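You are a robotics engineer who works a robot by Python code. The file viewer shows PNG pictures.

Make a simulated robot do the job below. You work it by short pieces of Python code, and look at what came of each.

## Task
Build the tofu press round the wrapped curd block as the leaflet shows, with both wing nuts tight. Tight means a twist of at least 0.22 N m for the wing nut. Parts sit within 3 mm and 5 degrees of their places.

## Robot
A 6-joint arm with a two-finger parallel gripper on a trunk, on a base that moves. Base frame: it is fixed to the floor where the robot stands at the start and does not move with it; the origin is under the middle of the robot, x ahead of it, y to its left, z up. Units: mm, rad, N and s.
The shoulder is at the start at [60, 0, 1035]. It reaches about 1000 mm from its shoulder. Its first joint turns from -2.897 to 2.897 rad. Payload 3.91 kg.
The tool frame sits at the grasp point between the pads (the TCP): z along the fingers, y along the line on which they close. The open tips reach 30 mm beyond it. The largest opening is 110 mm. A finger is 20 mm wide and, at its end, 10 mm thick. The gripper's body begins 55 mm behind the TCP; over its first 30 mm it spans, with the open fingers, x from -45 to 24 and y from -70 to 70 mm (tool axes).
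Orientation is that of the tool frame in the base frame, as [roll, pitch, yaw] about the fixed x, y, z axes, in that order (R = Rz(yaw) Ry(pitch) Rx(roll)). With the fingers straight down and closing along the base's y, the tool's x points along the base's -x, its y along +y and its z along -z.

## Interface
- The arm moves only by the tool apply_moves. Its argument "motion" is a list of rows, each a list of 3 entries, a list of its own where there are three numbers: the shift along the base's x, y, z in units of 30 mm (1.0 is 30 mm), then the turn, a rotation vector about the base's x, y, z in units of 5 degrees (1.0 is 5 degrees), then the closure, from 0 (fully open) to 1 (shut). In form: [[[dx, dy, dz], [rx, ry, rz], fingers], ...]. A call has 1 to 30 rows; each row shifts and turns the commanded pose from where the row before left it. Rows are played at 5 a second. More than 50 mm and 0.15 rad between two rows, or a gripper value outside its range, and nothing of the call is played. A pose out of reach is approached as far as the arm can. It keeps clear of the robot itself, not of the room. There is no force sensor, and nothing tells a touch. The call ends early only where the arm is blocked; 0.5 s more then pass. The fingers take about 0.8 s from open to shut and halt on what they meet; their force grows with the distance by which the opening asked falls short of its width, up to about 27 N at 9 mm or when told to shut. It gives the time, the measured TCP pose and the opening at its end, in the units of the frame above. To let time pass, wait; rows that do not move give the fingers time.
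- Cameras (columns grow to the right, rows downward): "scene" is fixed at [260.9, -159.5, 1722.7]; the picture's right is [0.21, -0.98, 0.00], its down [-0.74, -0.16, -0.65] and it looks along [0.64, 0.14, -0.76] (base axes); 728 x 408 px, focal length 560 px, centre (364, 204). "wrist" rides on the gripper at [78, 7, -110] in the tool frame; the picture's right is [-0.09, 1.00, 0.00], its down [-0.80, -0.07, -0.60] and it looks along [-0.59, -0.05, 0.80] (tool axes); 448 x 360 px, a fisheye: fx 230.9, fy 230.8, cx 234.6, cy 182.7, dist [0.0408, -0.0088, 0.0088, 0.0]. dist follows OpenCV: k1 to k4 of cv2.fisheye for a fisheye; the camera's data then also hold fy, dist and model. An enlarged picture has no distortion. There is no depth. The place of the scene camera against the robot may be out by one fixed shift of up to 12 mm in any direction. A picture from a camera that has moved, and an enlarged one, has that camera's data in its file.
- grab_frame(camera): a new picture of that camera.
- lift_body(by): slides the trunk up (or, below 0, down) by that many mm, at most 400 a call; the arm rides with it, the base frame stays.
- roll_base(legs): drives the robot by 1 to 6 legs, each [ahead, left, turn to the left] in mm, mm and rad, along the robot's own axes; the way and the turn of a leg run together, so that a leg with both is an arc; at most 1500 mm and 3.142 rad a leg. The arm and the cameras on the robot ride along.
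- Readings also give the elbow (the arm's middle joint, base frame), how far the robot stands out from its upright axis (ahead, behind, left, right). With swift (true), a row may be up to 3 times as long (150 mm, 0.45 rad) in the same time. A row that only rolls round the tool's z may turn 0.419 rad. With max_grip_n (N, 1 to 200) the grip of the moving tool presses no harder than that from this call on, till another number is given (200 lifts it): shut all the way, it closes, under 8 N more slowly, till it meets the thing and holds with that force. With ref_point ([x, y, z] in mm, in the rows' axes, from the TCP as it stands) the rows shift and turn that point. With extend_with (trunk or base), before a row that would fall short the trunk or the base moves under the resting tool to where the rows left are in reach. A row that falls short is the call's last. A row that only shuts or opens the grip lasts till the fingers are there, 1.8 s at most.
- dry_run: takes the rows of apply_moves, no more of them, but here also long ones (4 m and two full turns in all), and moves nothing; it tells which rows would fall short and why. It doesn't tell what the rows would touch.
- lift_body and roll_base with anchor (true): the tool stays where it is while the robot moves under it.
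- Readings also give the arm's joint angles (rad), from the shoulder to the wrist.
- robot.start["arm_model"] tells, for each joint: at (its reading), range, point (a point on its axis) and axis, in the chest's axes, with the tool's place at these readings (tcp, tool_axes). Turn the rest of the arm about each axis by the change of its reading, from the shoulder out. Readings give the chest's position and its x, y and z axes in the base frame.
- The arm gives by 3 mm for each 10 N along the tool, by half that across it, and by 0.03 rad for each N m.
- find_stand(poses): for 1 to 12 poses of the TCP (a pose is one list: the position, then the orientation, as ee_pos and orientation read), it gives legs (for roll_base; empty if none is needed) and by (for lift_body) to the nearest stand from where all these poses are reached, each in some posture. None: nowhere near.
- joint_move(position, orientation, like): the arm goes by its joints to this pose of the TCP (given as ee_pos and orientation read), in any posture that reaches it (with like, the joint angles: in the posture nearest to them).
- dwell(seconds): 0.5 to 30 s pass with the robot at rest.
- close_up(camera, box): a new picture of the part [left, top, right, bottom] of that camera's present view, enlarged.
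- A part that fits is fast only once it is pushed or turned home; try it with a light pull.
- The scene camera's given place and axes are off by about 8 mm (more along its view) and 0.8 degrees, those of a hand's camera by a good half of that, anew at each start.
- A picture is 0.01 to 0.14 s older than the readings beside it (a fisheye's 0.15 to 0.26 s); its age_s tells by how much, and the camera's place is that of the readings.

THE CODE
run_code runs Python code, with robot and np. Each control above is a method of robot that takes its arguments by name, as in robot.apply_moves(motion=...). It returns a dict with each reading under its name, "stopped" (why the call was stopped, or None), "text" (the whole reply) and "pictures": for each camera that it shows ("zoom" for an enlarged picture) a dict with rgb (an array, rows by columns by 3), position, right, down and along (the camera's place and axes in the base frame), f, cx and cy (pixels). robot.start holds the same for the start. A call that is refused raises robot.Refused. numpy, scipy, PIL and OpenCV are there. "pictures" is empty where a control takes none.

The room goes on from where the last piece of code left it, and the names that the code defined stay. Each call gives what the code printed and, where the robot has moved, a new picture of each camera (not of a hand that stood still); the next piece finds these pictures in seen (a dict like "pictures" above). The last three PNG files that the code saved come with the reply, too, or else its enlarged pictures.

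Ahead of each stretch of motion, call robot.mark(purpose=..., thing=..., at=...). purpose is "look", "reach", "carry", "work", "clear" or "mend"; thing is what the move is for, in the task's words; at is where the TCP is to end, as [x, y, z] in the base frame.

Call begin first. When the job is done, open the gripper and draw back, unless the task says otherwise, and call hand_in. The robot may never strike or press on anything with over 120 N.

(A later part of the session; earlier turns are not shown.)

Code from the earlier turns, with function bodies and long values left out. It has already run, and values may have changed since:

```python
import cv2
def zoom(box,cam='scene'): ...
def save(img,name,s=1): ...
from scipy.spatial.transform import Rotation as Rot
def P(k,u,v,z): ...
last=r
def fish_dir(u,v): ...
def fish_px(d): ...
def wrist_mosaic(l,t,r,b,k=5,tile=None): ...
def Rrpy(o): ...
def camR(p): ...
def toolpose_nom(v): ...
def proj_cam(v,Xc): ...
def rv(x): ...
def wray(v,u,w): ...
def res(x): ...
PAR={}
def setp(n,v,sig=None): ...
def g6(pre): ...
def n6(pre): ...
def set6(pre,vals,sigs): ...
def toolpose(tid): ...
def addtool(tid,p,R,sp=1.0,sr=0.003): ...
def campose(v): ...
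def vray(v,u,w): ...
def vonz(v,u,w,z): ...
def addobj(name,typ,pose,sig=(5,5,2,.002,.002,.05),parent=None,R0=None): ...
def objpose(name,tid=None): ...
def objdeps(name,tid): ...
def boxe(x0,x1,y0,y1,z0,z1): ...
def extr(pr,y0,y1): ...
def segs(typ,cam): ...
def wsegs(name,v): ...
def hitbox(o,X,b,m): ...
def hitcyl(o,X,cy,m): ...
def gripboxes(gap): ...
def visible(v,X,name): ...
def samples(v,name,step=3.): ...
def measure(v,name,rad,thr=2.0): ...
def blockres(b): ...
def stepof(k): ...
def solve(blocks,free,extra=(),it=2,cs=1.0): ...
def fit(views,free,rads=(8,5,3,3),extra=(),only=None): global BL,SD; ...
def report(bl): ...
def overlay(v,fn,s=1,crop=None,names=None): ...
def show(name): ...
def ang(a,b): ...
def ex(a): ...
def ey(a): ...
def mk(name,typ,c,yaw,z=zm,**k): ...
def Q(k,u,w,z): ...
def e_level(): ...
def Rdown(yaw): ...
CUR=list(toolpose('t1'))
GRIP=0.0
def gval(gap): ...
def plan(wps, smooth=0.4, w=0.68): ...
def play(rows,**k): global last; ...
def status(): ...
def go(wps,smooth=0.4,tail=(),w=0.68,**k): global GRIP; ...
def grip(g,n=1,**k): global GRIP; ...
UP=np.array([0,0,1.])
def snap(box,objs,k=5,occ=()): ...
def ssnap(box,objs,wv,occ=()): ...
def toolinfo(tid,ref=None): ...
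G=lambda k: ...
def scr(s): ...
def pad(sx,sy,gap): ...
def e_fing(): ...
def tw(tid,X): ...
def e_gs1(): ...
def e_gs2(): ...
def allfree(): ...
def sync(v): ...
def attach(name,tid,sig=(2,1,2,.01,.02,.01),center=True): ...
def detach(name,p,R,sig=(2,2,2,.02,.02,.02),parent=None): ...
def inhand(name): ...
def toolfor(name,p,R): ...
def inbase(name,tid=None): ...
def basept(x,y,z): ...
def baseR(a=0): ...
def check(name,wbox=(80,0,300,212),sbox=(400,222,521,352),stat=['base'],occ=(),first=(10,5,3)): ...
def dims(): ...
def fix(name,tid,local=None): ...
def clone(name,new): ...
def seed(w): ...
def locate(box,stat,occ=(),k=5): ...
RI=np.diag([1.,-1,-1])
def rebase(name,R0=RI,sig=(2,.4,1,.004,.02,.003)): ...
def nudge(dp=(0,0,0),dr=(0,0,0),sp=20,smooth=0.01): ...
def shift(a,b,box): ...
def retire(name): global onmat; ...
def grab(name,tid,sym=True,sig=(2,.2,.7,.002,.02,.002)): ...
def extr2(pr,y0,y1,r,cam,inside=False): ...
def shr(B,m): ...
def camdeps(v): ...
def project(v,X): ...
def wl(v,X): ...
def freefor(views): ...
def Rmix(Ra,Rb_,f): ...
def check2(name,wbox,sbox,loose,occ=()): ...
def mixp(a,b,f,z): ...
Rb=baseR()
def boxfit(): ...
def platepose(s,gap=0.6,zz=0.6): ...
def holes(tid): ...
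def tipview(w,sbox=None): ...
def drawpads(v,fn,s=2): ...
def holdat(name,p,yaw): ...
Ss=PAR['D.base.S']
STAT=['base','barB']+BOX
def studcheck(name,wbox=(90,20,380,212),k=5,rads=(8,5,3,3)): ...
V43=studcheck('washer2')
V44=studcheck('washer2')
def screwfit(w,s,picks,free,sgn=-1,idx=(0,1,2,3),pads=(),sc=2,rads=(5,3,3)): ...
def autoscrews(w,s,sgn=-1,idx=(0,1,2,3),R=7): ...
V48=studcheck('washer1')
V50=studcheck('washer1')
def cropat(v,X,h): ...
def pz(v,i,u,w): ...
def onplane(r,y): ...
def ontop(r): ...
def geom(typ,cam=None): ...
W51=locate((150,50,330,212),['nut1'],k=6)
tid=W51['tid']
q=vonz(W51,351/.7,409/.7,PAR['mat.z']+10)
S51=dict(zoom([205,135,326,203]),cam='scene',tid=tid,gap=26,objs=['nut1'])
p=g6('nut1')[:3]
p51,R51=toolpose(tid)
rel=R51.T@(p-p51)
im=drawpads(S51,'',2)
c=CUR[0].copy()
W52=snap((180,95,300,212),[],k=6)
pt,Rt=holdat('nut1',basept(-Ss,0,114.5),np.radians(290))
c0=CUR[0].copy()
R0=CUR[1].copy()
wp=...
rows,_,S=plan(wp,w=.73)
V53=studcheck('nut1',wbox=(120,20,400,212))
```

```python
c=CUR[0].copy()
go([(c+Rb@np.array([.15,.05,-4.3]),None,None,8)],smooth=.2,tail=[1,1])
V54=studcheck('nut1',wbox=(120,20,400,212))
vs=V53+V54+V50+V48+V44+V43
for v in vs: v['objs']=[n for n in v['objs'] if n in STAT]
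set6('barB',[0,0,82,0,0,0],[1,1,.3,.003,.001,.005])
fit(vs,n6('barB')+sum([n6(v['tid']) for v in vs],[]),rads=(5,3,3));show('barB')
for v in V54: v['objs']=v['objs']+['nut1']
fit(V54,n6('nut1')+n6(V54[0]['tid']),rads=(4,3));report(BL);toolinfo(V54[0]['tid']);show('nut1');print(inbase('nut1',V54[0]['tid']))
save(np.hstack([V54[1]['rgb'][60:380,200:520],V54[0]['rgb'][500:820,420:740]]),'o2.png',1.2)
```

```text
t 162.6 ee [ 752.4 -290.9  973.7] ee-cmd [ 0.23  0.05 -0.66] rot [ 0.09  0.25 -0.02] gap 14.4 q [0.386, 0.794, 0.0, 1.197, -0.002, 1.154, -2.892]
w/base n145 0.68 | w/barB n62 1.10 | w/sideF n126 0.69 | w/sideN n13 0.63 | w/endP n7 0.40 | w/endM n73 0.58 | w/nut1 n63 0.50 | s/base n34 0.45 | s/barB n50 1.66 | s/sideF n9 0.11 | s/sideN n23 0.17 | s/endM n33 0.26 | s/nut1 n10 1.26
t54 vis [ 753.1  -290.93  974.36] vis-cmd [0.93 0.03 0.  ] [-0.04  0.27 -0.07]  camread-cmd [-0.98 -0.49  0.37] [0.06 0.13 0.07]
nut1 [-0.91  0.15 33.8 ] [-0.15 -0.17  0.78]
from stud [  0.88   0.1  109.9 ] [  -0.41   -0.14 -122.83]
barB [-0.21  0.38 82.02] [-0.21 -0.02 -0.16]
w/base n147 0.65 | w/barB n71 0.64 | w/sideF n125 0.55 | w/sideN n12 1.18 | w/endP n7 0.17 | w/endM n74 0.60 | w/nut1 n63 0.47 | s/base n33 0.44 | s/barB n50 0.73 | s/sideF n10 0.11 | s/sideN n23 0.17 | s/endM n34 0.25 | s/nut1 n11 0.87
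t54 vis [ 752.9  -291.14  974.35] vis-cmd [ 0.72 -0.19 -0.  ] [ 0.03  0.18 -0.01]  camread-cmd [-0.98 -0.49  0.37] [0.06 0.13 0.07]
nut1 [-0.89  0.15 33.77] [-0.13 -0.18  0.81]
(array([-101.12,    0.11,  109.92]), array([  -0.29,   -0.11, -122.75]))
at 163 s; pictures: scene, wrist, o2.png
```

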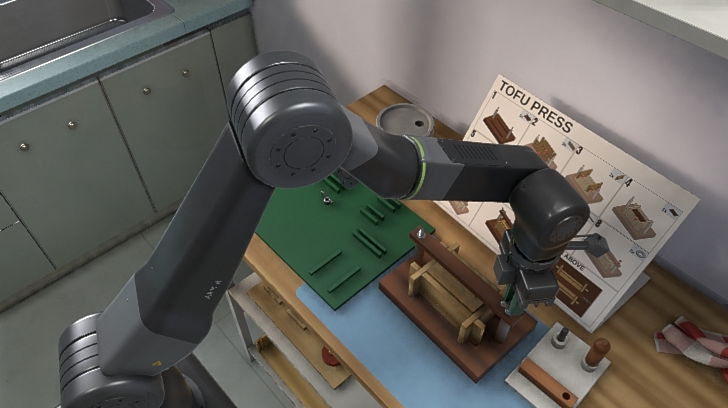

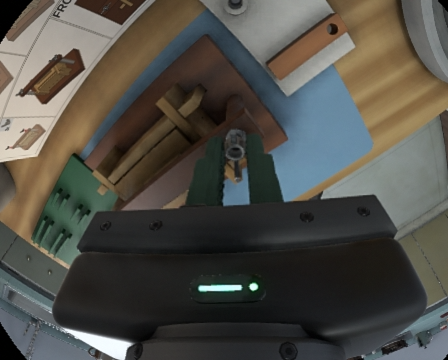

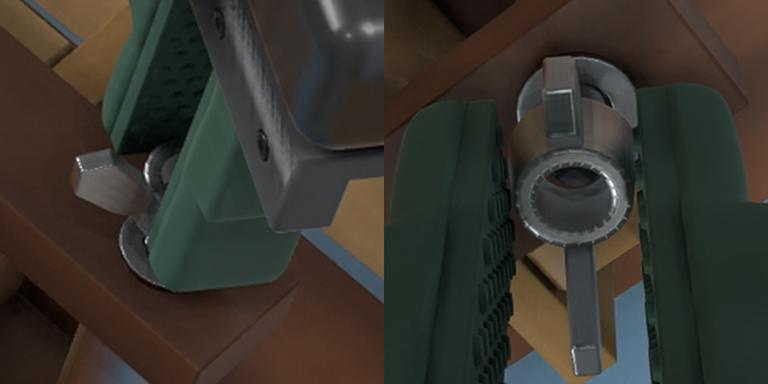

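```python
def turnrows(deg,dz=0,ecc=(0,0),g=None,step=0.40,dxy=(0,0)):
    g=GRIP if g is None else g;a=np.radians(deg);n=int(np.ceil(abs(a)/step+1.0));w=np.ones(n)
    if n>2: w[0]=w[-1]=.5
    w/=w.sum();rows=[];p,R=CUR[0].copy(),CUR[1].copy();e=np.array([ecc[0],ecc[1],0.])
    for f in w:
        R2=rv([0,0,a*f])@R;d=(R-R2)@e+np.array([dxy[0],dxy[1],dz])*f
        rows.append([(d/30).tolist(),[0,0,float(deg*f/5)],float(g)]);p=p+d;R=R2
    return rows,p,R
def turn(deg,dz=0,ecc=(0,0),pre=(),tail=(),g=None,step=.4,dxy=(0,0),**k):
    global GRIP
    rows,p,R=turnrows(deg,dz,ecc,g,step,dxy);z=lambda gg:[[0,0,0],[0,0,0],float(gg)]
    play([z(x) for x in pre]+rows+[z(x) for x in tail],**k);CUR[:]=[p,R];GRIP=tail[-1] if len(tail) else rows[-1][2];status()
robot.mark(purpose='work',thing='wing nut',at=(CUR[0]-UP*13).tolist())
rows,_,_=turnrows(-332,-1.2,(-.6,0));print(len(rows),robot.dry_run(motion=rows)['text'])
go([(CUR[0]+Rb@np.array([-.25,0,-1.3]),None,None,10)],smooth=.01)
turn(-332,-1.2,(-.6,0),tail=[1,1])
def nutcheck(name,wbox=(120,20,400,212),ang0=None,scene=True):
    w=snap(wbox,STAT,k=5);w['occ']=[name];seed(w);fit([w],n6(w['tid']),rads=(18,10,5,3));w['occ']=[];w['objs']=STAT+[name]
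    best=None;d=g6(name)
    for a in ([d[5]] if ang0 is None else ang0):
        set6(name,[0,0,d[2],0,0,a],[1,.4,1,.01,.01,.2]);fit([w],n6(name),rads=(8,5,3),only=[name])
        sc=sum(np.sum(np.exp(-.5*blockres(b)**2)) for b in BL)
        if best is None or sc>best[0]: best=(sc,g6(name))
    for k,vv in zip(n6(name),best[1]): PAR[k]=vv
    s=tipview(w);s['objs']=STAT+[name]
    fit([w,s] if scene else [w],n6(w['tid'])+n6(name),rads=(4,3));report([b for b in BL if b['name'] in(name,'base')]);toolinfo(w['tid']);show(name)
    p,r=inbase(name,w['tid']);print('from stud',p-[np.sign(p[0])*Ss,0,0],r);return w,s
V55=nutcheck('nut1',ang0=np.radians([0,10,20,28]))
save(np.hstack([V55[1]['rgb'][60:380,200:520],V55[0]['rgb'][500:820,420:740]]),'o2.png',1.2)
```

```text
16 every row is in reach
t 163.0 ee [ 752.3 -290.9  973.3] ee-cmd [0.28 0.26 0.24] rot [0.   0.16 0.04] gap 14.4 q [0.386, 0.794, 0.0, 1.197, -0.002, 1.152, -2.892]
t 166.7 ee [ 753.2 -290.2  972. ] ee-cmd [0.94 0.79 0.14] rot [-0.08  0.38 -0.05] gap 14.4 q [0.384, 0.796, 0.0, 1.203, -0.007, 1.143, 2.908]
w/base n105 0.57 | w/nut1 n65 0.41 | s/base n36 0.68 | s/nut1 n35 1.17
t55 vis [ 753.12 -291.39  971.5 ] vis-cmd [ 0.86 -0.4  -0.36] [-0.07  0.23  0.27]  camread-cmd [-0.27  0.19 -0.66] [-0.17  0.18  0.01]
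nut1 [-0.48  0.14 33.88] [-0.21 -0.69  0.14]
from stud [  0.04  -0.57 106.96] [ -0.43  -0.6  -95.13]
at 167 s; pictures: scene, wrist, o2.png
```

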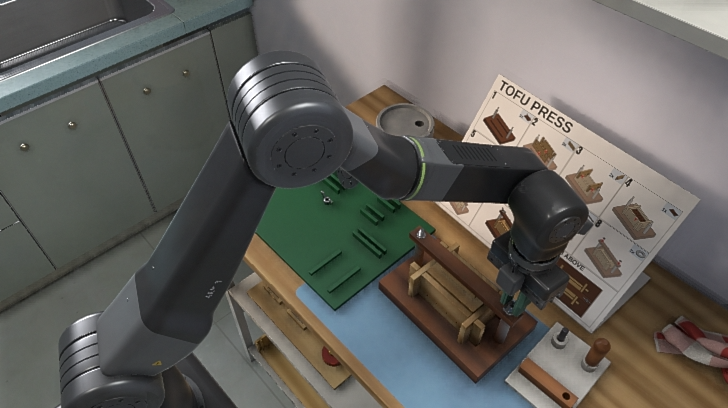

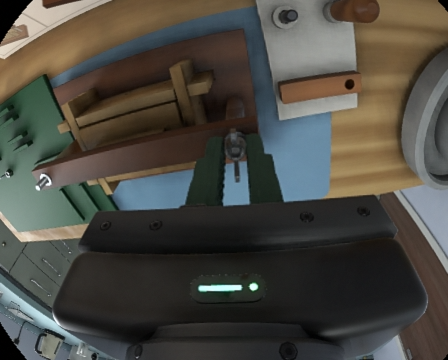

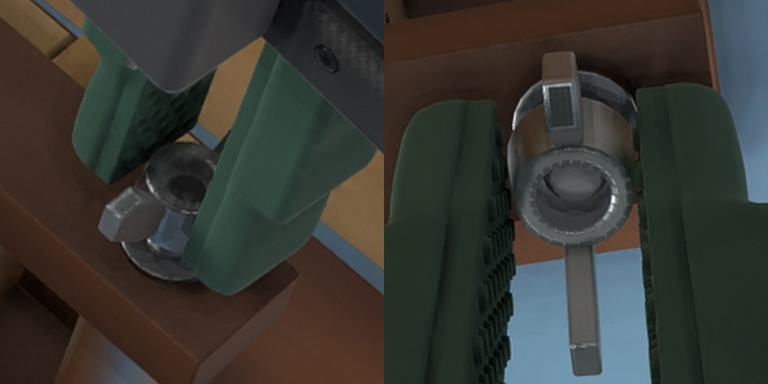

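```python
def freenut(name,tid):
    p,R=objpose(name,tid);pb,Rb=objpose('base');pl=Rb.T@(p-pb);yw=np.arctan2(*(Rb.T@R)[[1,0],0])
    addobj(name+'B','nut',[np.sign(pl[0])*Ss,0,pl[2],0,0,yw],sig=(.4,.4,2,.01,.01,.2),parent='base')
def freecheck(name,wbox=(120,20,400,212),zs=(0,)):
    n=name+'B';w=snap(wbox,STAT,k=5);w['occ']=[n];seed(w);fit([w],n6(w['tid']),rads=(18,10,5,3));w['occ']=[];w['objs']=STAT+[n]
    s=tipview(w);s['objs']=STAT+[n];d=g6(n);best=None
    for dz in zs:
        for k,vv in zip(n6(n),d): PAR[k]=vv
        PAR[n+'.z']+=dz;fit([w,s],n6(n),rads=(8,5,3),only=[n]);sc=sum(np.sum(np.exp(-.5*blockres(b)**2)) for b in BL)
        if best is None or sc>best[0]: best=(sc,g6(n))
    for k,vv in zip(n6(n),best[1]): PAR[k]=vv
    fit([w,s],n6(w['tid'])+n6(n),rads=(4,3));report([b for b in BL if b['name'] in(n,'base')]);toolinfo(w['tid']);show(n)
    p,R=objpose(n);pt,Rt=toolpose(w['tid']);rel=(np.degrees(np.arctan2(R[1,0],R[0,0])-np.arctan2(Rt[1,0],Rt[0,0]))+90)%180-90
    print('in tool',Rt.T@(p-pt),'rel',round(rel,1));return w,s,rel
freenut('nut1',V55[0]['tid'])
OPEN=gval(48)
studW=basept(-Ss,0,0);print('cmd axis from stud',CUR[0][:2]-studW[:2])
turn(332,0,pre=[OPEN],g=OPEN,dxy=(studW[:2]-np.array([.6,-.25])-CUR[0][:2]),tail=[OPEN],max_grip_n=200)
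V56=freecheck('nut1',zs=(0,-2,-4))
overlay(V56[0],'o1.png',1,crop=(330,480,830,860));overlay(V56[1],'o2.png',1.2,crop=(200,60,520,380))
```

```text
cmd axis from stud [ 0.24 -0.12]
t 171.0 ee [ 751.6 -290.2  971.4] ee-cmd [ 0.18  0.42 -0.46] rot [0.05 0.36 0.21] gap 47.6 q [0.387, 0.794, 0.0, 1.204, -0.005, 1.145, -2.896]
w/base n145 0.83 | w/nut1B n89 0.54 | s/base n37 0.83 | s/nut1B n13 0.88
t56 vis [ 751.86 -290.37  971.56] vis-cmd [ 0.44  0.25 -0.3 ] [-0.01  0.31 -1.12]  camread-cmd [-0.03  0.82  0.54] [0.01 0.22 0.23]
nut1B [-101.56   -0.06  103.18] [ -0.08  -0.08 -95.02]
in tool [ 0.58 -0.4  37.72] rel 29.6
at 171 s; pictures: scene, wrist, o1.png, o2.png
```

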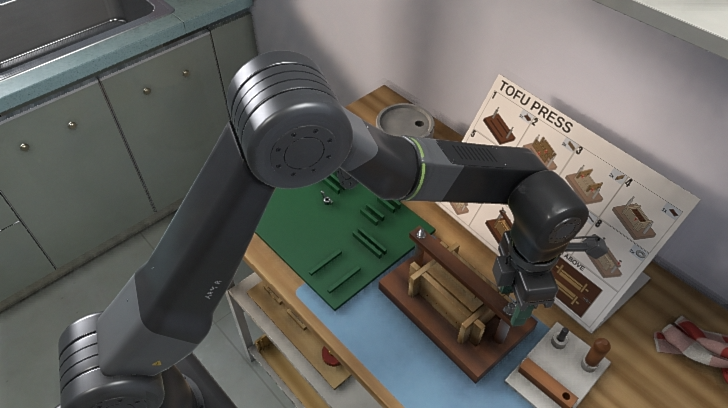

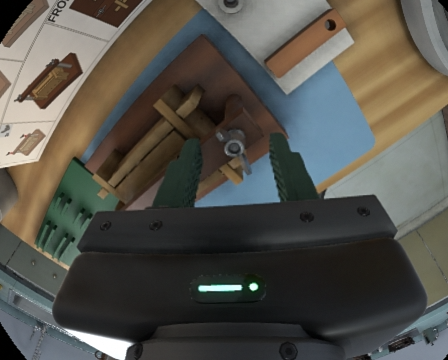

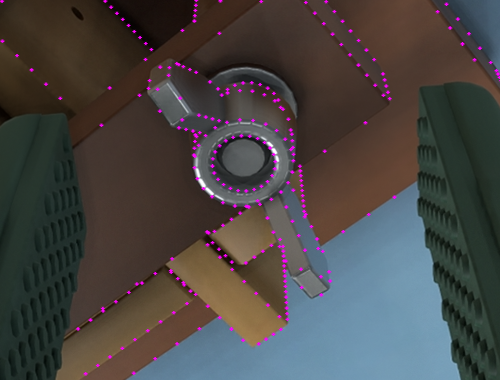

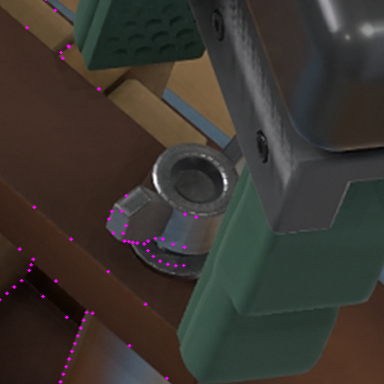

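```python
go([(CUR[0]-UP*4.2,None,None,20)],smooth=.01,tail=[1.0],max_grip_n=12)
go([(CUR[0]-UP*1.0,None,None,10)],smooth=.01)
turn(-332,-1.2,tail=[1,1])
PAR['nut1.z']=33.6
V57=nutcheck('nut1',ang0=np.radians([0,10,20,28]))
save(np.hstack([V57[1]['rgb'][60:380,200:520],V57[0]['rgb'][500:820,420:740]]),'o2.png',1.2)
```

```text
t 173.9 ee [ 752.7 -290.5  967. ] ee-cmd [ 1.28  0.12 -0.66] rot [0.21 0.42 0.1 ] gap 14.9 q [0.387, 0.803, 0.0, 1.203, -0.003, 1.143, -2.892]
t 174.4 ee [ 752.7 -290.5  967. ] ee-cmd [1.28 0.12 0.34] rot [0.23 0.37 0.1 ] gap 14.9 q [0.387, 0.803, 0.0, 1.203, -0.002, 1.143, -2.892]
t 178.1 ee [ 750.9 -289.9  965.5] ee-cmd [-0.52  0.72  0.04] rot [ 0.09  0.15 -0.17] gap 14.6 q [0.389, 0.803, 0.0, 1.206, -0.002, 1.134, 2.902]
w/base n103 1.07 | w/nut1 n71 0.28 | s/base n44 0.74 | s/nut1 n37 0.69
t57 vis [ 751.65 -290.55  966.2 ] vis-cmd [0.23 0.08 0.74] [0.11 0.05 0.26]  camread-cmd [-0.17  0.79  0.23] [ 0.22 -0.04 -0.12]
nut1 [ 0.27  0.05 32.71] [-0.29  0.07 25.98]
from stud [  0.01   0.34 102.82] [ -0.21   0.13 -69.3 ]
at 178 s; pictures: scene, wrist, o2.png
```

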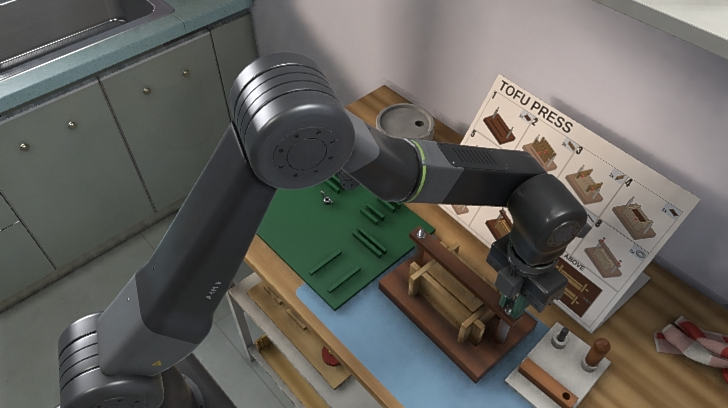

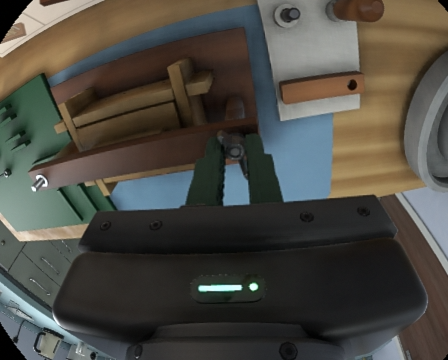

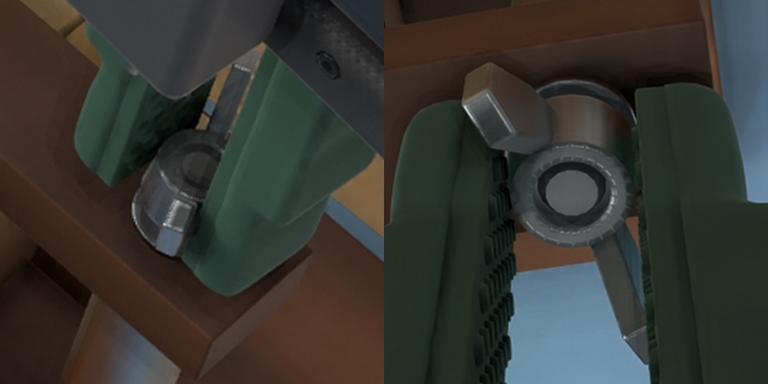

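```python
_geom2=geom
setp('D.base.rt',2.9,.3)
def geom(typ,cam=None):
    E,B,C,Y=_geom2(typ,cam)
    if typ=='base':
        C=C+[(s*PAR['D.base.S'],0,PAR['D.base.h2'],PAR['D.base.rt']) for s in(-1,1)];Y=[(x,y,z0,min(z1,PAR['D.base.h2']-1),r) for x,y,z0,z1,r in Y]
    return E,B,C,Y
def cycle(ret,stroke,dz0=0,pitch=1.25,tail=(1,1),force=12,step=.4):
    turn(ret,dz0,pre=[OPEN],g=OPEN,max_grip_n=200)
    turn(-stroke,-pitch*stroke/360,pre=[1.0],g=1.0,tail=tail,max_grip_n=force,step=step)
cycle(228,228,dz0=.4)
PAR['nut1.z']=33
V58=nutcheck('nut1',ang0=np.radians([-22,-10,0,15,26]))
z58=dict(zoom([205,120,265,180],'wrist'),cam='wrist',tid=V58[0]['tid'],gap=last['finger_gap'],objs=['base','nut1'])
overlay(z58,'o2.png',1.5,crop=(100,60,360,400))
```

```text
t 181.4 ee [ 751.  -289.7  964.9] ee-cmd [-0.42  0.92 -0.96] rot [0.15 0.02 0.11] gap 47.5 q [0.387, 0.803, 0.0, 1.208, 0.002, 1.131, -1.084]
t 186.4 ee [ 751.7 -290.7  964.5] ee-cmd [ 0.28 -0.08 -0.56] rot [-0.26 -0.07  0.06] gap 14.6 q [0.387, 0.801, 0.0, 1.213, -0.002, 1.122, 2.901]
w/base n127 0.58 | w/nut1 n75 1.13 | s/base n56 0.67 | s/nut1 n44 0.53
t58 vis [ 752.42 -291.07  964.55] vis-cmd [ 1.   -0.45 -0.51] [-0.29 -0.09  0.09]  camread-cmd [-0.26  0.67 -0.27] [-0.27 -0.25  0.18]
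nut1 [-0.29  0.18 32.32] [  0.14  -0.52 -20.78]
from stud [ -0.16  -0.22 101.57] [   0.09   -0.84 -116.24]
at 186 s; pictures: scene, wrist, o2.png
```

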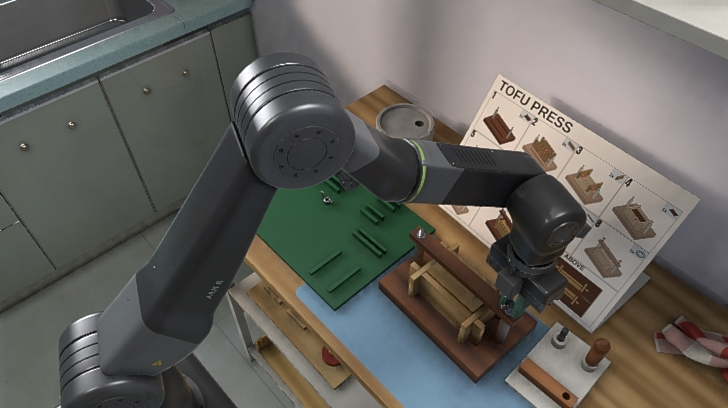

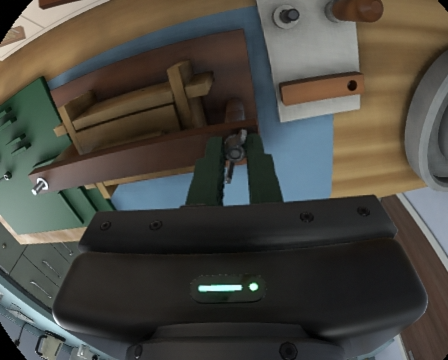

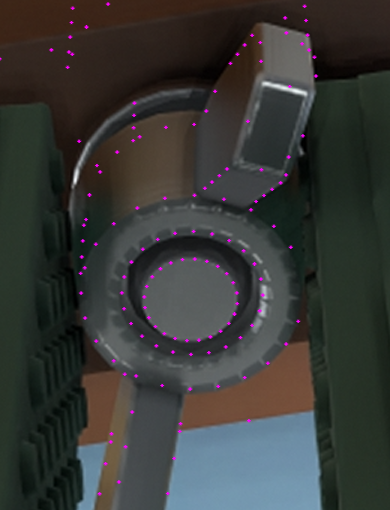

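```python
cycle(332,332,dz0=1.0,tail=())
cycle(332,332)
PAR['nut1.z']=33.3
V59=nutcheck('nut1',ang0=np.radians([0,15,26]))
def nutzoom(V,name):
    z=dict(zoom([205,120,265,180],'wrist'),cam='wrist',tid=V[0]['tid'],gap=last['finger_gap'],objs=['base',name]);overlay(z,'o2.png',1.3,crop=(90,50,370,410));save(V[1]['rgb'][60:380,200:520],'o1.png');return z
nutzoom(V59,'nut1');
```

```text
t 190.9 ee [ 751.3 -292.1  965.1] ee-cmd [-0.12 -1.48 -0.96] rot [0.23 0.37 0.27] gap 47.2 q [0.389, 0.806, 0.0, 1.203, -0.003, 1.14, -2.899]
t 196.8 ee [ 752.9 -291.8  964.9] ee-cmd [ 1.48 -1.18 -0.01] rot [-0.11  0.18 -0.05] gap 14.1 q [0.386, 0.803, 0.0, 1.21, -0.005, 1.127, 2.908]
t 201.0 ee [ 752.8 -290.9  963.4] ee-cmd [ 1.38 -0.28 -1.51] rot [ 0.31  0.33 -0.07] gap 48.2 q [0.387, 0.806, 0.0, 1.204, -0.003, 1.138, -2.89]
t 207.1 ee [ 752.4 -290.   962.7] ee-cmd [ 0.98  0.62 -1.06] rot [-0.42 -0.16 -0.11] gap 14.6 q [0.389, 0.801, 0.0, 1.216, 0.0, 1.115, 2.902]
w/base n129 0.55 | w/nut1 n71 0.49 | s/base n57 0.77 | s/nut1 n36 0.63
t59 vis [ 752.1  -290.87  963.06] vis-cmd [ 0.68 -0.24 -0.69] [-0.25 -0.17  0.19]  camread-cmd [ 0.13  1.4  -0.98] [-0.25 -0.19 -0.14]
nut1 [-0.26  0.11 33.14] [-0.25  0.14 25.68]
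from stud [-0.07  0.08 99.26] [ -0.46  -0.11 -69.67]
at 207 s; pictures: scene, wrist, o2.png, o1.png
```

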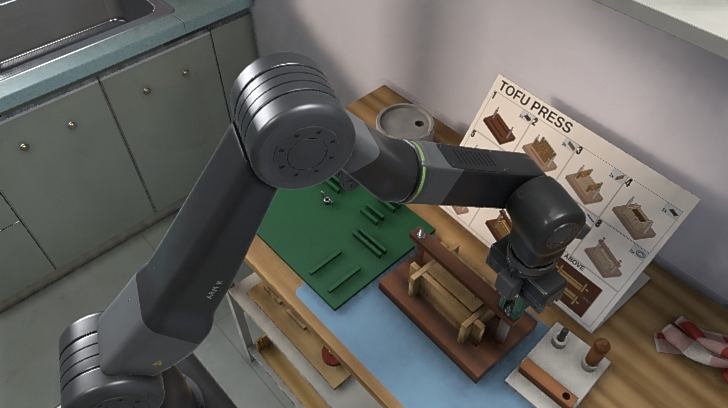

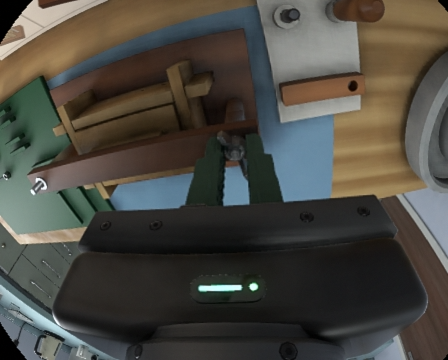

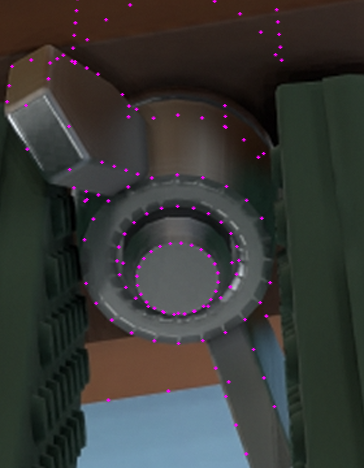

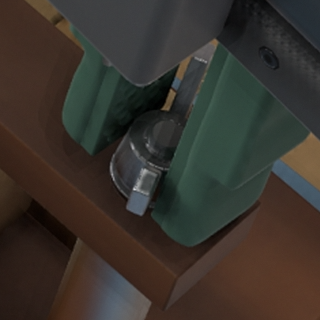

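```python
cycle(228,228,dz0=.3,tail=())
cycle(332,232)
PAR['nut1.z']=33.4
V60=nutcheck('nut1',wbox=(60,20,400,212),ang0=np.radians([-5,6,15,26]))
nutzoom(V60,'nut1');
```

```text
t 210.6 ee [ 752.5 -289.5  962.9] ee-cmd [ 1.08  1.12 -1.16] rot [0.53 0.17 0.28] gap 48.2 q [0.389, 0.806, 0.0, 1.206, 0.002, 1.134, -1.086]
t 215.4 ee [ 752.2 -291.9  962.5] ee-cmd [ 0.78 -1.28 -0.77] rot [ 0.3   0.11 -0.28] gap 14.3 q [0.389, 0.81, 0.0, 1.206, 0.002, 1.131, 2.902]
t 219.6 ee [ 751.7 -289.4  961.6] ee-cmd [ 0.28  1.22 -1.67] rot [0.29 0.38 0.04] gap 48.3 q [0.386, 0.808, 0.0, 1.211, -0.005, 1.127, -2.89]
t 224.7 ee [ 750.5 -291.   960. ] ee-cmd [-0.92 -0.38 -2.46] rot [-0.4   0.01 -0.25] gap 14.3 q [0.389, 0.805, 0.0, 1.218, -0.003, 1.112, 1.161]
w/base n79 0.36 | w/nut1 n62 0.44 | s/base n45 0.94
t60 vis [ 751.78 -291.16  961.37] vis-cmd [ 0.36 -0.53 -1.1 ] [-0.2  -0.03  0.5 ]  camread-cmd [-1.04 -0.69 -1.82] [-0.3   0.02 -0.14]
nut1 [ 0.5   0.09 32.46] [ 0.2  -0.01 24.76]
from stud [ 0.07 -0.06 98.25] [ 0.13  0.21 29.72]
at 225 s; pictures: scene, wrist, o2.png, o1.png
```

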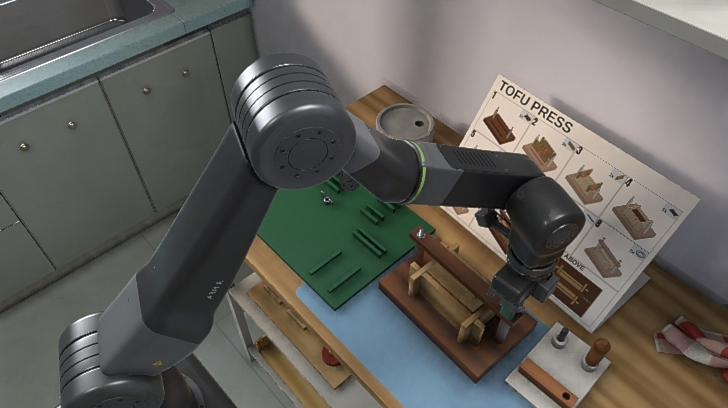

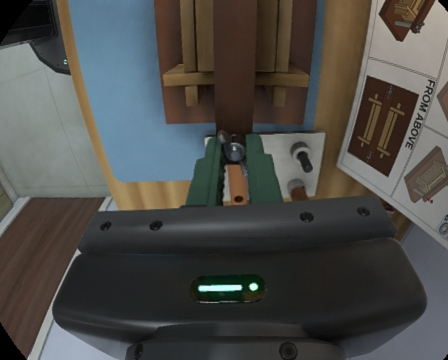

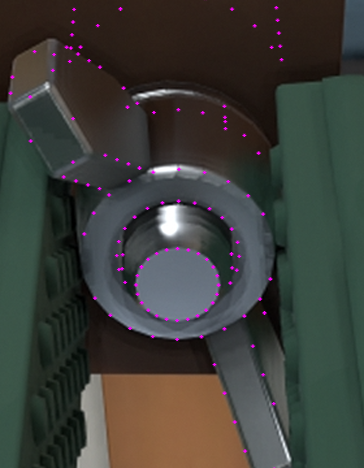

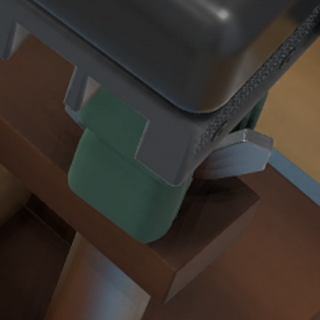

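```python
def creep(maxdeg,stepd=10,thr=15.8):
    done=0
    while done+stepd<=maxdeg+1e-6:
        rows,p,R=turnrows(-stepd,-1.25*stepd/360,step=1)
        rows=[[(np.array(p-CUR[0])/30).tolist(),[0,0,-stepd/5],1.0]]
        play(rows);CUR[:]=[p,R];done+=stepd
        print(done,'gap',last['finger_gap'],'q7',last['joint angles'][-1],'yaw err',round(np.degrees(Rot.from_matrix(Rrpy(last['orientation'])@CUR[1].T).as_rotvec()[2]),2),'t',last['clock'])
        if last['finger_gap']>thr or last['stopped']: break
    return done
creep(100)
V61=nutcheck('nut1',wbox=(60,20,400,212),ang0=np.radians([15,25,30,35]))
nutzoom(V61,'nut1');
```

```text
10 gap 14.3 q7 1.332 yaw err -0.04 t 225.3
20 gap 14.3 q7 1.51 yaw err -0.07 t 225.8
30 gap 14.3 q7 1.682 yaw err -0.04 t 226.5
40 gap 14.3 q7 1.859 yaw err -0.3 t 227.1
50 gap 14.3 q7 2.026 yaw err 0.19 t 227.6
60 gap 14.3 q7 2.203 yaw err 0.17 t 228.3
70 gap 14.3 q7 2.377 yaw err 0.14 t 228.9
80 gap 14.3 q7 2.552 yaw err -0.0 t 229.4
90 gap 14.3 q7 2.724 yaw err 0.09 t 229.9
100 gap 14.3 q7 2.899 yaw err 0.12 t 230.4
w/base n98 0.60 | w/nut1 n64 0.43 | s/base n63 1.12 | s/nut1 n33 0.77
t61 vis [ 751.49 -290.3   960.53] vis-cmd [ 0.07  0.32 -1.58] [-0.07 -0.04  0.44]  camread-cmd [-0.93 -0.7  -1.31] [ 0.09 -0.09  0.04]
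nut1 [ 0.76  0.05 32.19] [-0.11 -0.26 24.98]
from stud [ 0.02  0.02 97.69] [ -0.19  -0.35 -70.12]
at 230 s; pictures: scene, wrist, o2.png, o1.png
```

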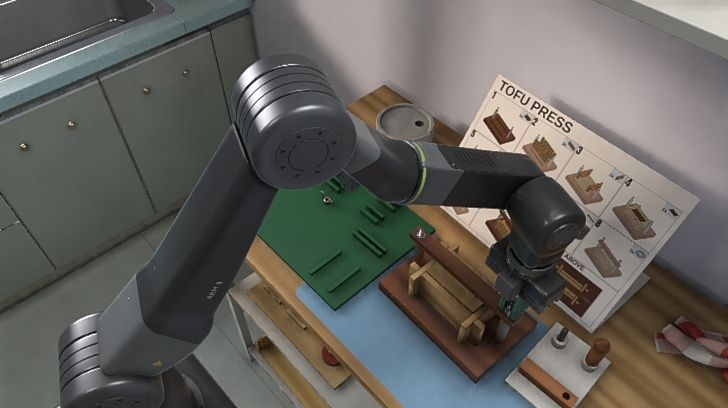

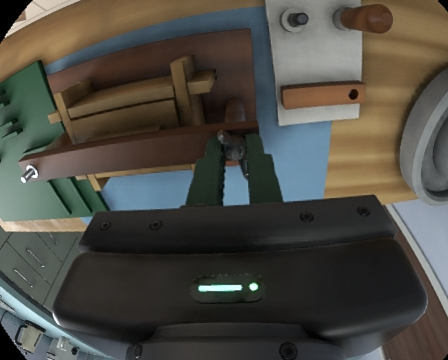

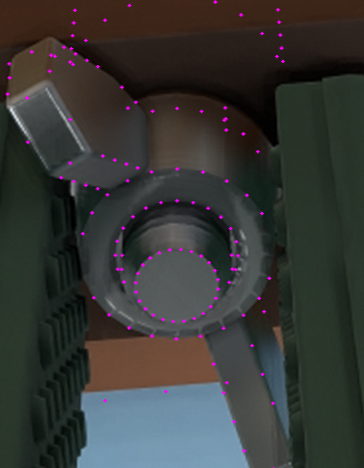

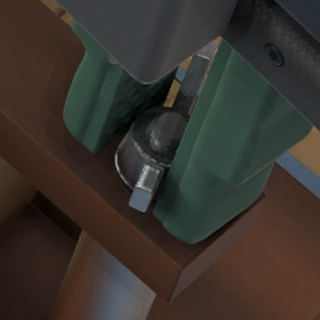

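```python
def quickrel(name,tid):
    z=dict(zoom([200,115,270,195],'wrist'),cam='wrist',tid=tid,gap=last['finger_gap'],objs=[name]);d=g6(name);best=None
    for a in np.radians(np.arange(-30,46,7.5)):
        set6(name,[0,0,d[2],0,0,a],[1,.5,.7,.005,.005,.2]);fit([z],n6(name),rads=(10,5,3))
        sc=sum(np.sum(np.exp(-.5*(blockres(b)/1.5)**2)) for b in BL)
        if best is None or sc>best[0]: best=(sc,g6(name))
    for k,vv in zip(n6(name),best[1]): PAR[k]=vv
    return np.degrees(best[1][5]),best[0],z
def seat(name,tid,room,rel,thr=15.8):
    while room>=5:
        st=min(room,max(10,25-rel+8))
        turn(-st,-1.25*st/360,g=1.0,tail=[1],step=.35);room-=st
        rel,sc,z=quickrel(name,tid);print('step',round(st),'room',round(room),'rel',round(rel,1),'score',round(sc),'gap',last['finger_gap'])
        if last['finger_gap']>thr or last['stopped']: break
    overlay(z,'o2.png',1);return room,rel
turn(228,.8,pre=[OPEN],g=OPEN,max_grip_n=200)
grip(1.0,max_grip_n=12);PAR['nut1.z']=33
rel,sc,z=quickrel('nut1',V61[0]['tid']);print(rel,sc)
room,rel=seat('nut1',V61[0]['tid'],228,rel)
```

```text
t 233.8 ee [ 751.9 -289.3  962. ] ee-cmd [ 0.48  1.32 -0.91] rot [ 0.11 -0.16  0.28] gap 48.5 q [0.389, 0.808, 0.0, 1.211, 0.003, 1.124, -1.087]
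t 236.3 ee [ 751.1 -290.8  960.9] ee-cmd [-0.32 -0.18 -2.01] rot [ 0.09  0.01 -0.12] gap 14.4 q [0.389, 0.806, 0.0, 1.211, 0.002, 1.124, -1.079]
-22.743239785328573 53.450809860403815
t 237.5 ee [ 751.5 -290.3  962.5] ee-cmd [ 0.08  0.32 -0.22] rot [-0.24 -0.16  0.03] gap 14.7 q [0.387, 0.803, 0.0, 1.216, -0.002, 1.117, -0.106]
step 56 room 172 rel 7.5 score 64 gap 14.7
t 238.5 ee [ 751.9 -290.7  962.5] ee-cmd [ 0.48 -0.08 -0.13] rot [-0.09  0.13 -0.01] gap 14.7 q [0.387, 0.806, 0.0, 1.211, -0.002, 1.122, 0.34]
step 25 room 147 rel 28.3 score 50 gap 14.7
t 239.2 ee [ 751.8 -290.7  962.4] ee-cmd [ 0.38 -0.08 -0.2 ] rot [ 0.   -0.03  0.54] gap 14.5 q [0.389, 0.805, 0.0, 1.213, 0.002, 1.122, 0.504]
step 10 room 137 rel 29.3 score 51 gap 14.5
t 239.9 ee [ 751.7 -290.6  962.4] ee-cmd [ 0.28  0.02 -0.16] rot [ 0.04 -0.21  0.63] gap 15.1 q [0.389, 0.805, 0.0, 1.215, 0.002, 1.119, 0.675]
step 10 room 127 rel 31.2 score 54 gap 15.1
t 240.7 ee [ 751.6 -290.4  962.4] ee-cmd [ 0.18  0.22 -0.13] rot [-0.18 -0.23  1.  ] gap 15.2 q [0.389, 0.803, 0.0, 1.216, 0.003, 1.117, 0.843]
step 10 room 117 rel 32.2 score 55 gap 15.2
t 241.6 ee [ 751.6 -290.   962.3] ee-cmd [ 0.18  0.62 -0.19] rot [-0.26 -0.29  0.86] gap 16.6 q [0.387, 0.801, 0.0, 1.218, 0.002, 1.114, 1.021]
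step 10 room 107 rel 34.6 score 57 gap 16.6
at 242 s; pictures: scene, wrist, o2.png
```

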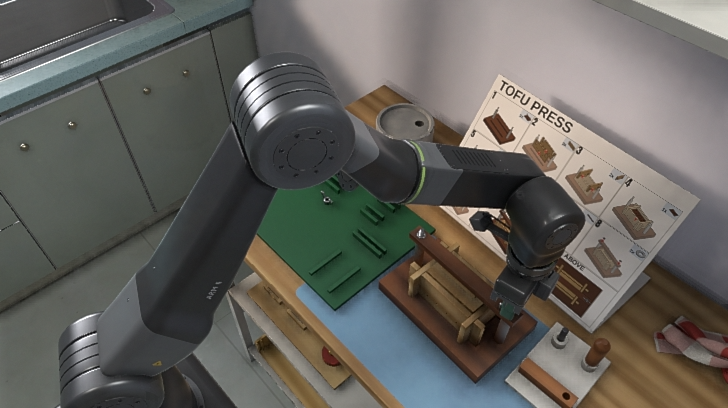

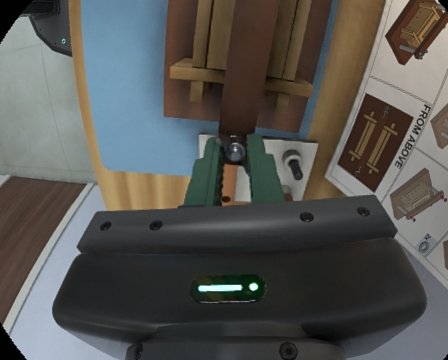

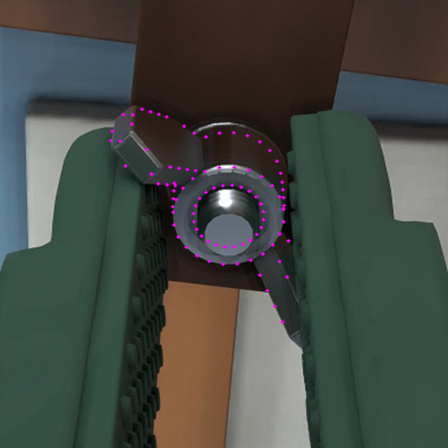

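```python
W62=snap((60,20,400,212),STAT,k=4);seed(W62);fit([W62],n6(W62['tid']),rads=(18,10,5,3));report(BL);toolinfo(W62['tid'])
W62['objs']=STAT+['nut1'];fit([W62],n6('nut1'),rads=(5,3),only=['nut1']);print(inbase('nut1',W62['tid']));freenut('nut1',W62['tid'])
robot.mark(purpose='clear',thing='wing nut',at=(CUR[0]+UP*40).tolist())
grip(gval(44),max_grip_n=200)
CUR[0]=CUR[0]+np.array([.3,-.1,-.6]);CUR[1]=rv(np.radians([-.05,.05,0]))@CUR[1]
c0=CUR[0].copy();R0=CUR[1].copy()
p=g6('nut2')[:3];yw=PAR['nut2.c']+np.pi;top=p+UP*(30+13);Rt=Rdown(yw)
print(np.degrees(Rot.from_matrix(Rt@R0.T).as_rotvec()))
robot.mark(purpose='reach',thing='wing nut',at=(p+UP*33.5).tolist())
go([(c0+UP*32,None,None,130),(mixp(c0,top,.08,1000),Rmix(R0,Rt,.09),None,220),(mixp(c0,top,.62,998),Rmix(R0,Rt,.55),None,235),(mixp(c0,top,.64,993),Rmix(R0,Rt,.57),gval(26),235),(top+UP*35,Rt,None,235),(top,None,None,80)],tail=[gval(26),gval(26)],w=.73)
W63=snap((150,50,330,212),['nut2'],k=6);seed(W63);tid=W63['tid']
best=None;d0=g6(tid)
for dx in(-1.5,0,1.5):
    for dy in(-1.5,0,1.5):
        for k,vv in zip(n6(tid),d0+[dx,dy,0,0,0,0]): PAR[k]=vv
        fit([W63],n6(tid),rads=(8,5,3));sc=sum(np.sum(np.exp(-.5*blockres(b)**2)) for b in BL)
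        if best is None or sc>best[0]: best=(sc,g6(tid))
for k,vv in zip(n6(tid),best[1]): PAR[k]=vv
toolinfo(tid);p63,R63=toolpose(tid);print(R63.T@(p-p63))
overlay(W63,'o1.png',1,crop=(350,400,700,800))
```

```text
w/base n96 0.34 | w/barB n27 0.57 | w/sideF n79 0.41 | w/sideN n64 0.59 | w/endM n87 0.84
t62 vis [ 751.91 -290.27  962.19] vis-cmd [ 0.48  0.35 -0.3 ] [-0.09 -0.26  1.24]  camread-cmd [-1.62 -0.73 -0.75] [-0.17 -0.24  0.84]
(array([-101.32,   -0.02,   98.35]), array([-0.18,  0.09, 46.93]))
t 242.2 ee [ 753.  -288.9  960.9] ee-cmd [ 1.58  1.72 -1.59] rot [-0.14 -0.29 -0.28] gap 43.4 q [0.389, 0.803, 0.0, 1.22, 0.002, 1.112, 1.038]
[  0.08   0.06 165.02]
t 248.6 ee [1006.3   89.5  852.1] ee-cmd [ 0.1  -0.04 -0.93] rot [-0.02  0.06  0.12] gap 25.4 q [-0.452, 0.908, 0.0, 1.408, 0.0, 0.827, -1.004]
t63 vis [1005.06   91.17  852.96] vis-cmd [-1.13  1.63 -0.07] [-0.16  0.34 -0.01]  camread-cmd [-0.83  0.35 -0.73] [-0.16  0.36  0.03]
[ 0.26 -2.03 42.93]
at 249 s; pictures: scene, wrist, o1.png
```

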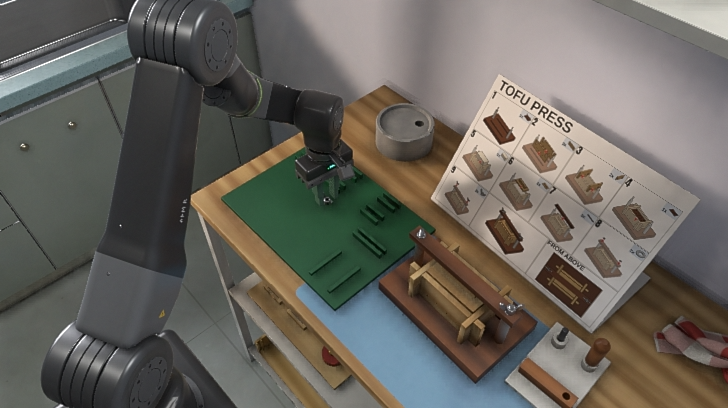

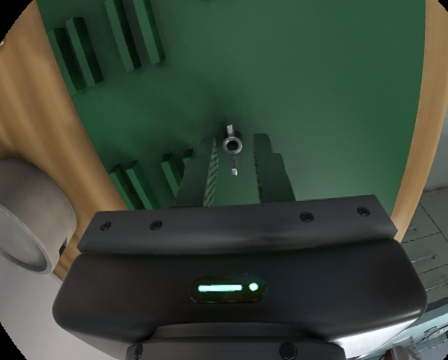

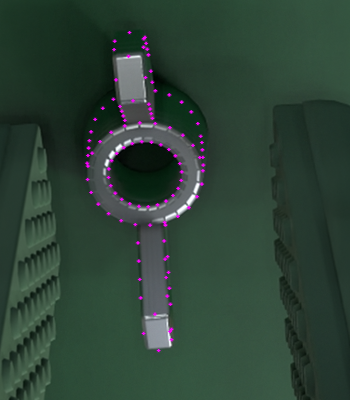

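```python
N1=dict(zoom([480,280,545,335]),cam='scene')
c=CUR[0].copy()
go([(c+R63@np.array([.2,-1.6,4]),None,None,25),(c+R63@np.array([.2,-1.6,9.4]),None,None,25)],smooth=.2,tail=[GRIP,1.0],max_grip_n=15)
clone('nut2','nut2_1')
addobj('nut2','nut',[0,0,33.4,0,0,0],sig=(2,.3,.6,.01,.01,.05),parent='tool',R0=RI)
rel,sc,z=quickrel('nut2',tid);show('nut2')
d=g6('nut2');set6('nut2',[d[0]*.7,0,33.5,0,0,0],[1,.3,.5,.005,.005,.05])
if 12.5<last['finger_gap']<16:
    pt,Rt=holdat('nut2',basept(Ss,0,114.5),np.radians(311.3))
    c0=CUR[0].copy();R0=CUR[1].copy()
    wp=[(c0+UP*12,None,None,40),(mixp(c0,pt,.06,915),Rmix(R0,Rt,.15),None,200),(mixp(c0,pt,.45,1000),Rmix(R0,Rt,.55),None,235),(mixp(c0,pt,.95,998),Rmix(R0,Rt,.95),None,200),(pt+UP*9,Rt,None,80),(pt,None,None,35)]
    rows,_,S=plan(wp,w=.73);print(len(rows),robot.dry_run(motion=rows)['text'])
    robot.mark(purpose='carry',thing='wing nut',at=(pt-UP*11).tolist())
    go(wp,tail=[1,1,1],w=.73)
    V64=studcheck('nut2',wbox=(40,0,400,212))
    save(np.hstack([V64[1]['rgb'][60:380,200:520],V64[0]['rgb'][600:920,820:1140],N1['rgb'][44:364,204:524]]),'o2.png',1.2)
```

```text
t 250.6 ee [1006.9   89.5  843.6] ee-cmd [-0.34  1.17 -0.03] rot [0.02 0.03 0.12] gap 15.3 q [-0.45, 0.925, 0.0, 1.41, 0.002, 0.808, -1.005]
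nut2 [ 0.55 -0.07 32.56] [ 0.01  0.1  -7.87]
16 every row is in reach
t 254.9 ee [ 871.7 -128.9  978.2] ee-cmd [-1.03 -1.95 -0.48] rot [ 0.08  0.34 -0.12] gap 15.3 q [0.024, 0.681, 0.0, 1.391, -0.003, 1.073, -2.899]
w/base n136 0.41 | w/barB n76 0.26 | w/sideF n139 0.57 | w/sideN n38 0.50 | w/endP n81 0.21 | w/endM n93 0.33 | w/nut2 n67 1.00 | s/base n16 0.80 | s/barB n33 0.58 | s/sideF n8 0.17 | s/endP n18 0.89 | s/nut2 n22 1.53
t64 vis [ 871.04 -128.39  978.33] vis-cmd [-1.69 -1.45 -0.35] [0.04 0.35 0.17]  camread-cmd [-1.94  0.16  0.28] [ 0.04  0.27 -0.05]
nut2 [ 0.1  -0.07 33.76] [ 0.    0.1  -0.37]
from stud [ -2.14   0.94 113.89] [  -0.24    0.32 -102.46]
at 255 s; pictures: scene, wrist, o2.png
```

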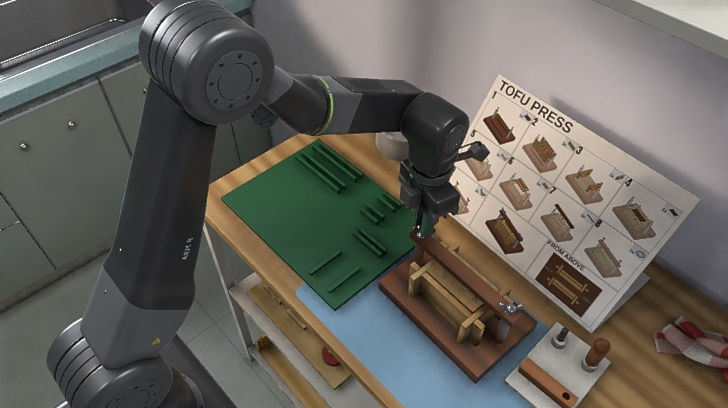

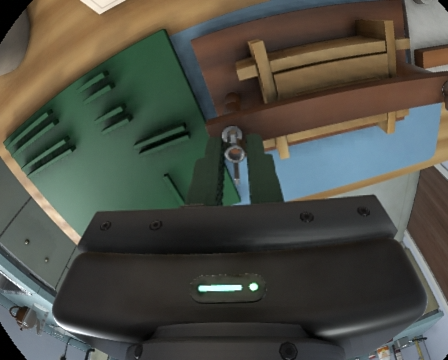

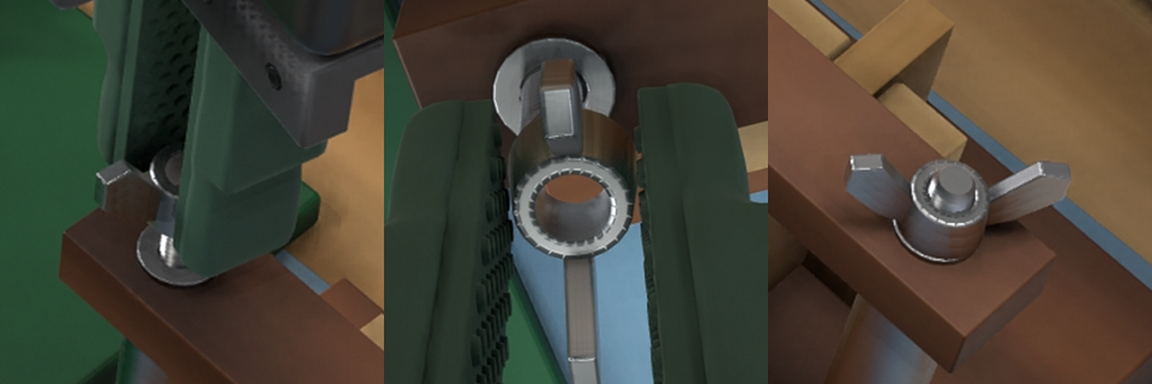

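```python
w,s=V64;best=None
for x0 in(-2,-1,0):
    for z0 in(32,33.5):
        set6('nut2',[x0,0,z0,0,0,0],[1.5,.3,1,.01,.03,.05]);fit(V64,n6('nut2'),rads=(6,4,3),only=['nut2'])
        sc=sum(np.sum(np.exp(-.5*blockres(b)**2)) for b in BL);print(round(sc),end=' ');show('nut2')
        if best is None or sc>best[0]: best=(sc,g6('nut2'))
for k,vv in zip(n6('nut2'),best[1]): PAR[k]=vv
fit(V64,n6('nut2')+n6(w['tid']),rads=(4,3));report(BL);show('nut2');toolinfo(w['tid']);print(inbase('nut2',w['tid'])[0]-[Ss,0,0],inbase('nut2',w['tid'])[1])
overlay(w,'o1.png',1.4,crop=(850,600,1110,940));overlay(s,'o2.png',2,crop=(260,150,440,320))
```

```text
65 nut2 [-1.35 -0.06 32.62] [ 0.37 -1.57 -0.04]
69 nut2 [-1.86 -0.01 33.23] [ 0.2   0.43 -0.06]
60 nut2 [-1.46  0.03 32.63] [-0.11  0.13  0.24]
58 nut2 [-0.87 -0.01 33.16] [ 0.04 -1.47 -0.69]
47 nut2 [ 0.64 -0.03 30.97] [ 0.33 -2.57  0.16]
50 nut2 [-0.18 -0.05 33.8 ] [-0.07 -0.2  -0.37]
w/base n139 0.36 | w/barB n75 0.39 | w/sideF n136 0.48 | w/sideN n38 0.47 | w/endP n81 0.28 | w/endM n93 0.35 | w/nut2 n69 0.82 | s/base n16 0.80 | s/barB n32 0.57 | s/sideF n8 0.17 | s/endP n18 0.89 | s/nut2 n31 0.33
nut2 [-1.89 -0.01 33.28] [ 0.07  0.48 -0.42]
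t64 vis [ 871.02 -128.51  978.37] vis-cmd [-1.71 -1.56 -0.32] [0.08 0.34 0.15]  camread-cmd [-1.94  0.16  0.28] [ 0.04  0.27 -0.05]
[ -1.86   2.86 114.41] [  -0.13    0.74 -102.52]
at 255 s; pictures: o1.png, o2.png
```

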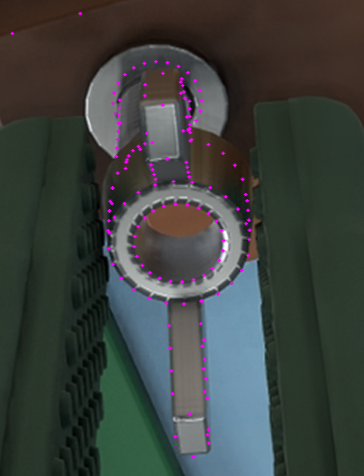

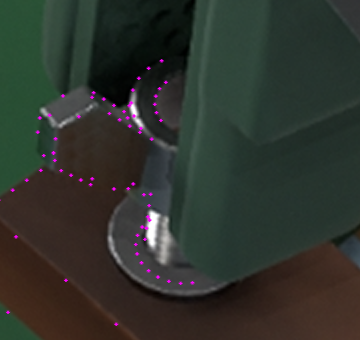

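```python
c=CUR[0].copy();d=Rb@np.array([1.35,-2.75,0])
go([(c+d-UP*.5,rv(np.radians([0,-.2,0]))@CUR[1],None,8),(c+d-UP*1.4,None,None,8)],smooth=.2,tail=[1,1])
set6('nut2',[-1.9,0,33.25,0,0.005,-.005],[.4,.2,.3,.005,.01,.03])
V65=studcheck('nut2',wbox=(40,0,400,212),rads=(4,3,3))
save(np.hstack([V65[1]['rgb'][60:380,200:520],V65[0]['rgb'][600:920,820:1140]]),'o2.png',1.2)
```

```text
t 256.2 ee [ 874.4 -128.   976. ] ee-cmd [-1.34 -0.51 -1.28] rot [ 0.18  0.08 -0.17] gap 15.3 q [0.024, 0.682, 0.0, 1.388, 0.003, 1.07, -2.902]
w/base n107 0.42 | w/barB n75 0.34 | w/sideF n135 0.50 | w/sideN n35 0.46 | w/endP n85 0.21 | w/endM n89 0.32 | w/nut2 n72 0.85 | s/base n15 0.67 | s/barB n29 0.64 | s/sideF n8 0.12 | s/endP n17 0.93 | s/nut2 n32 0.40
t65 vis [ 873.33 -128.35  977.78] vis-cmd [-2.41 -0.85  0.49] [0.2  0.09 0.15]  camread-cmd [-2.2   0.5  -0.01] [ 0.15  0.08 -0.15]
nut2 [-1.9   0.01 33.32] [-0.02  0.47 -0.55]
from stud [ -0.17   0.93 113.78] [   0.19    0.52 -102.64]
at 256 s; pictures: scene, wrist, o2.png
```

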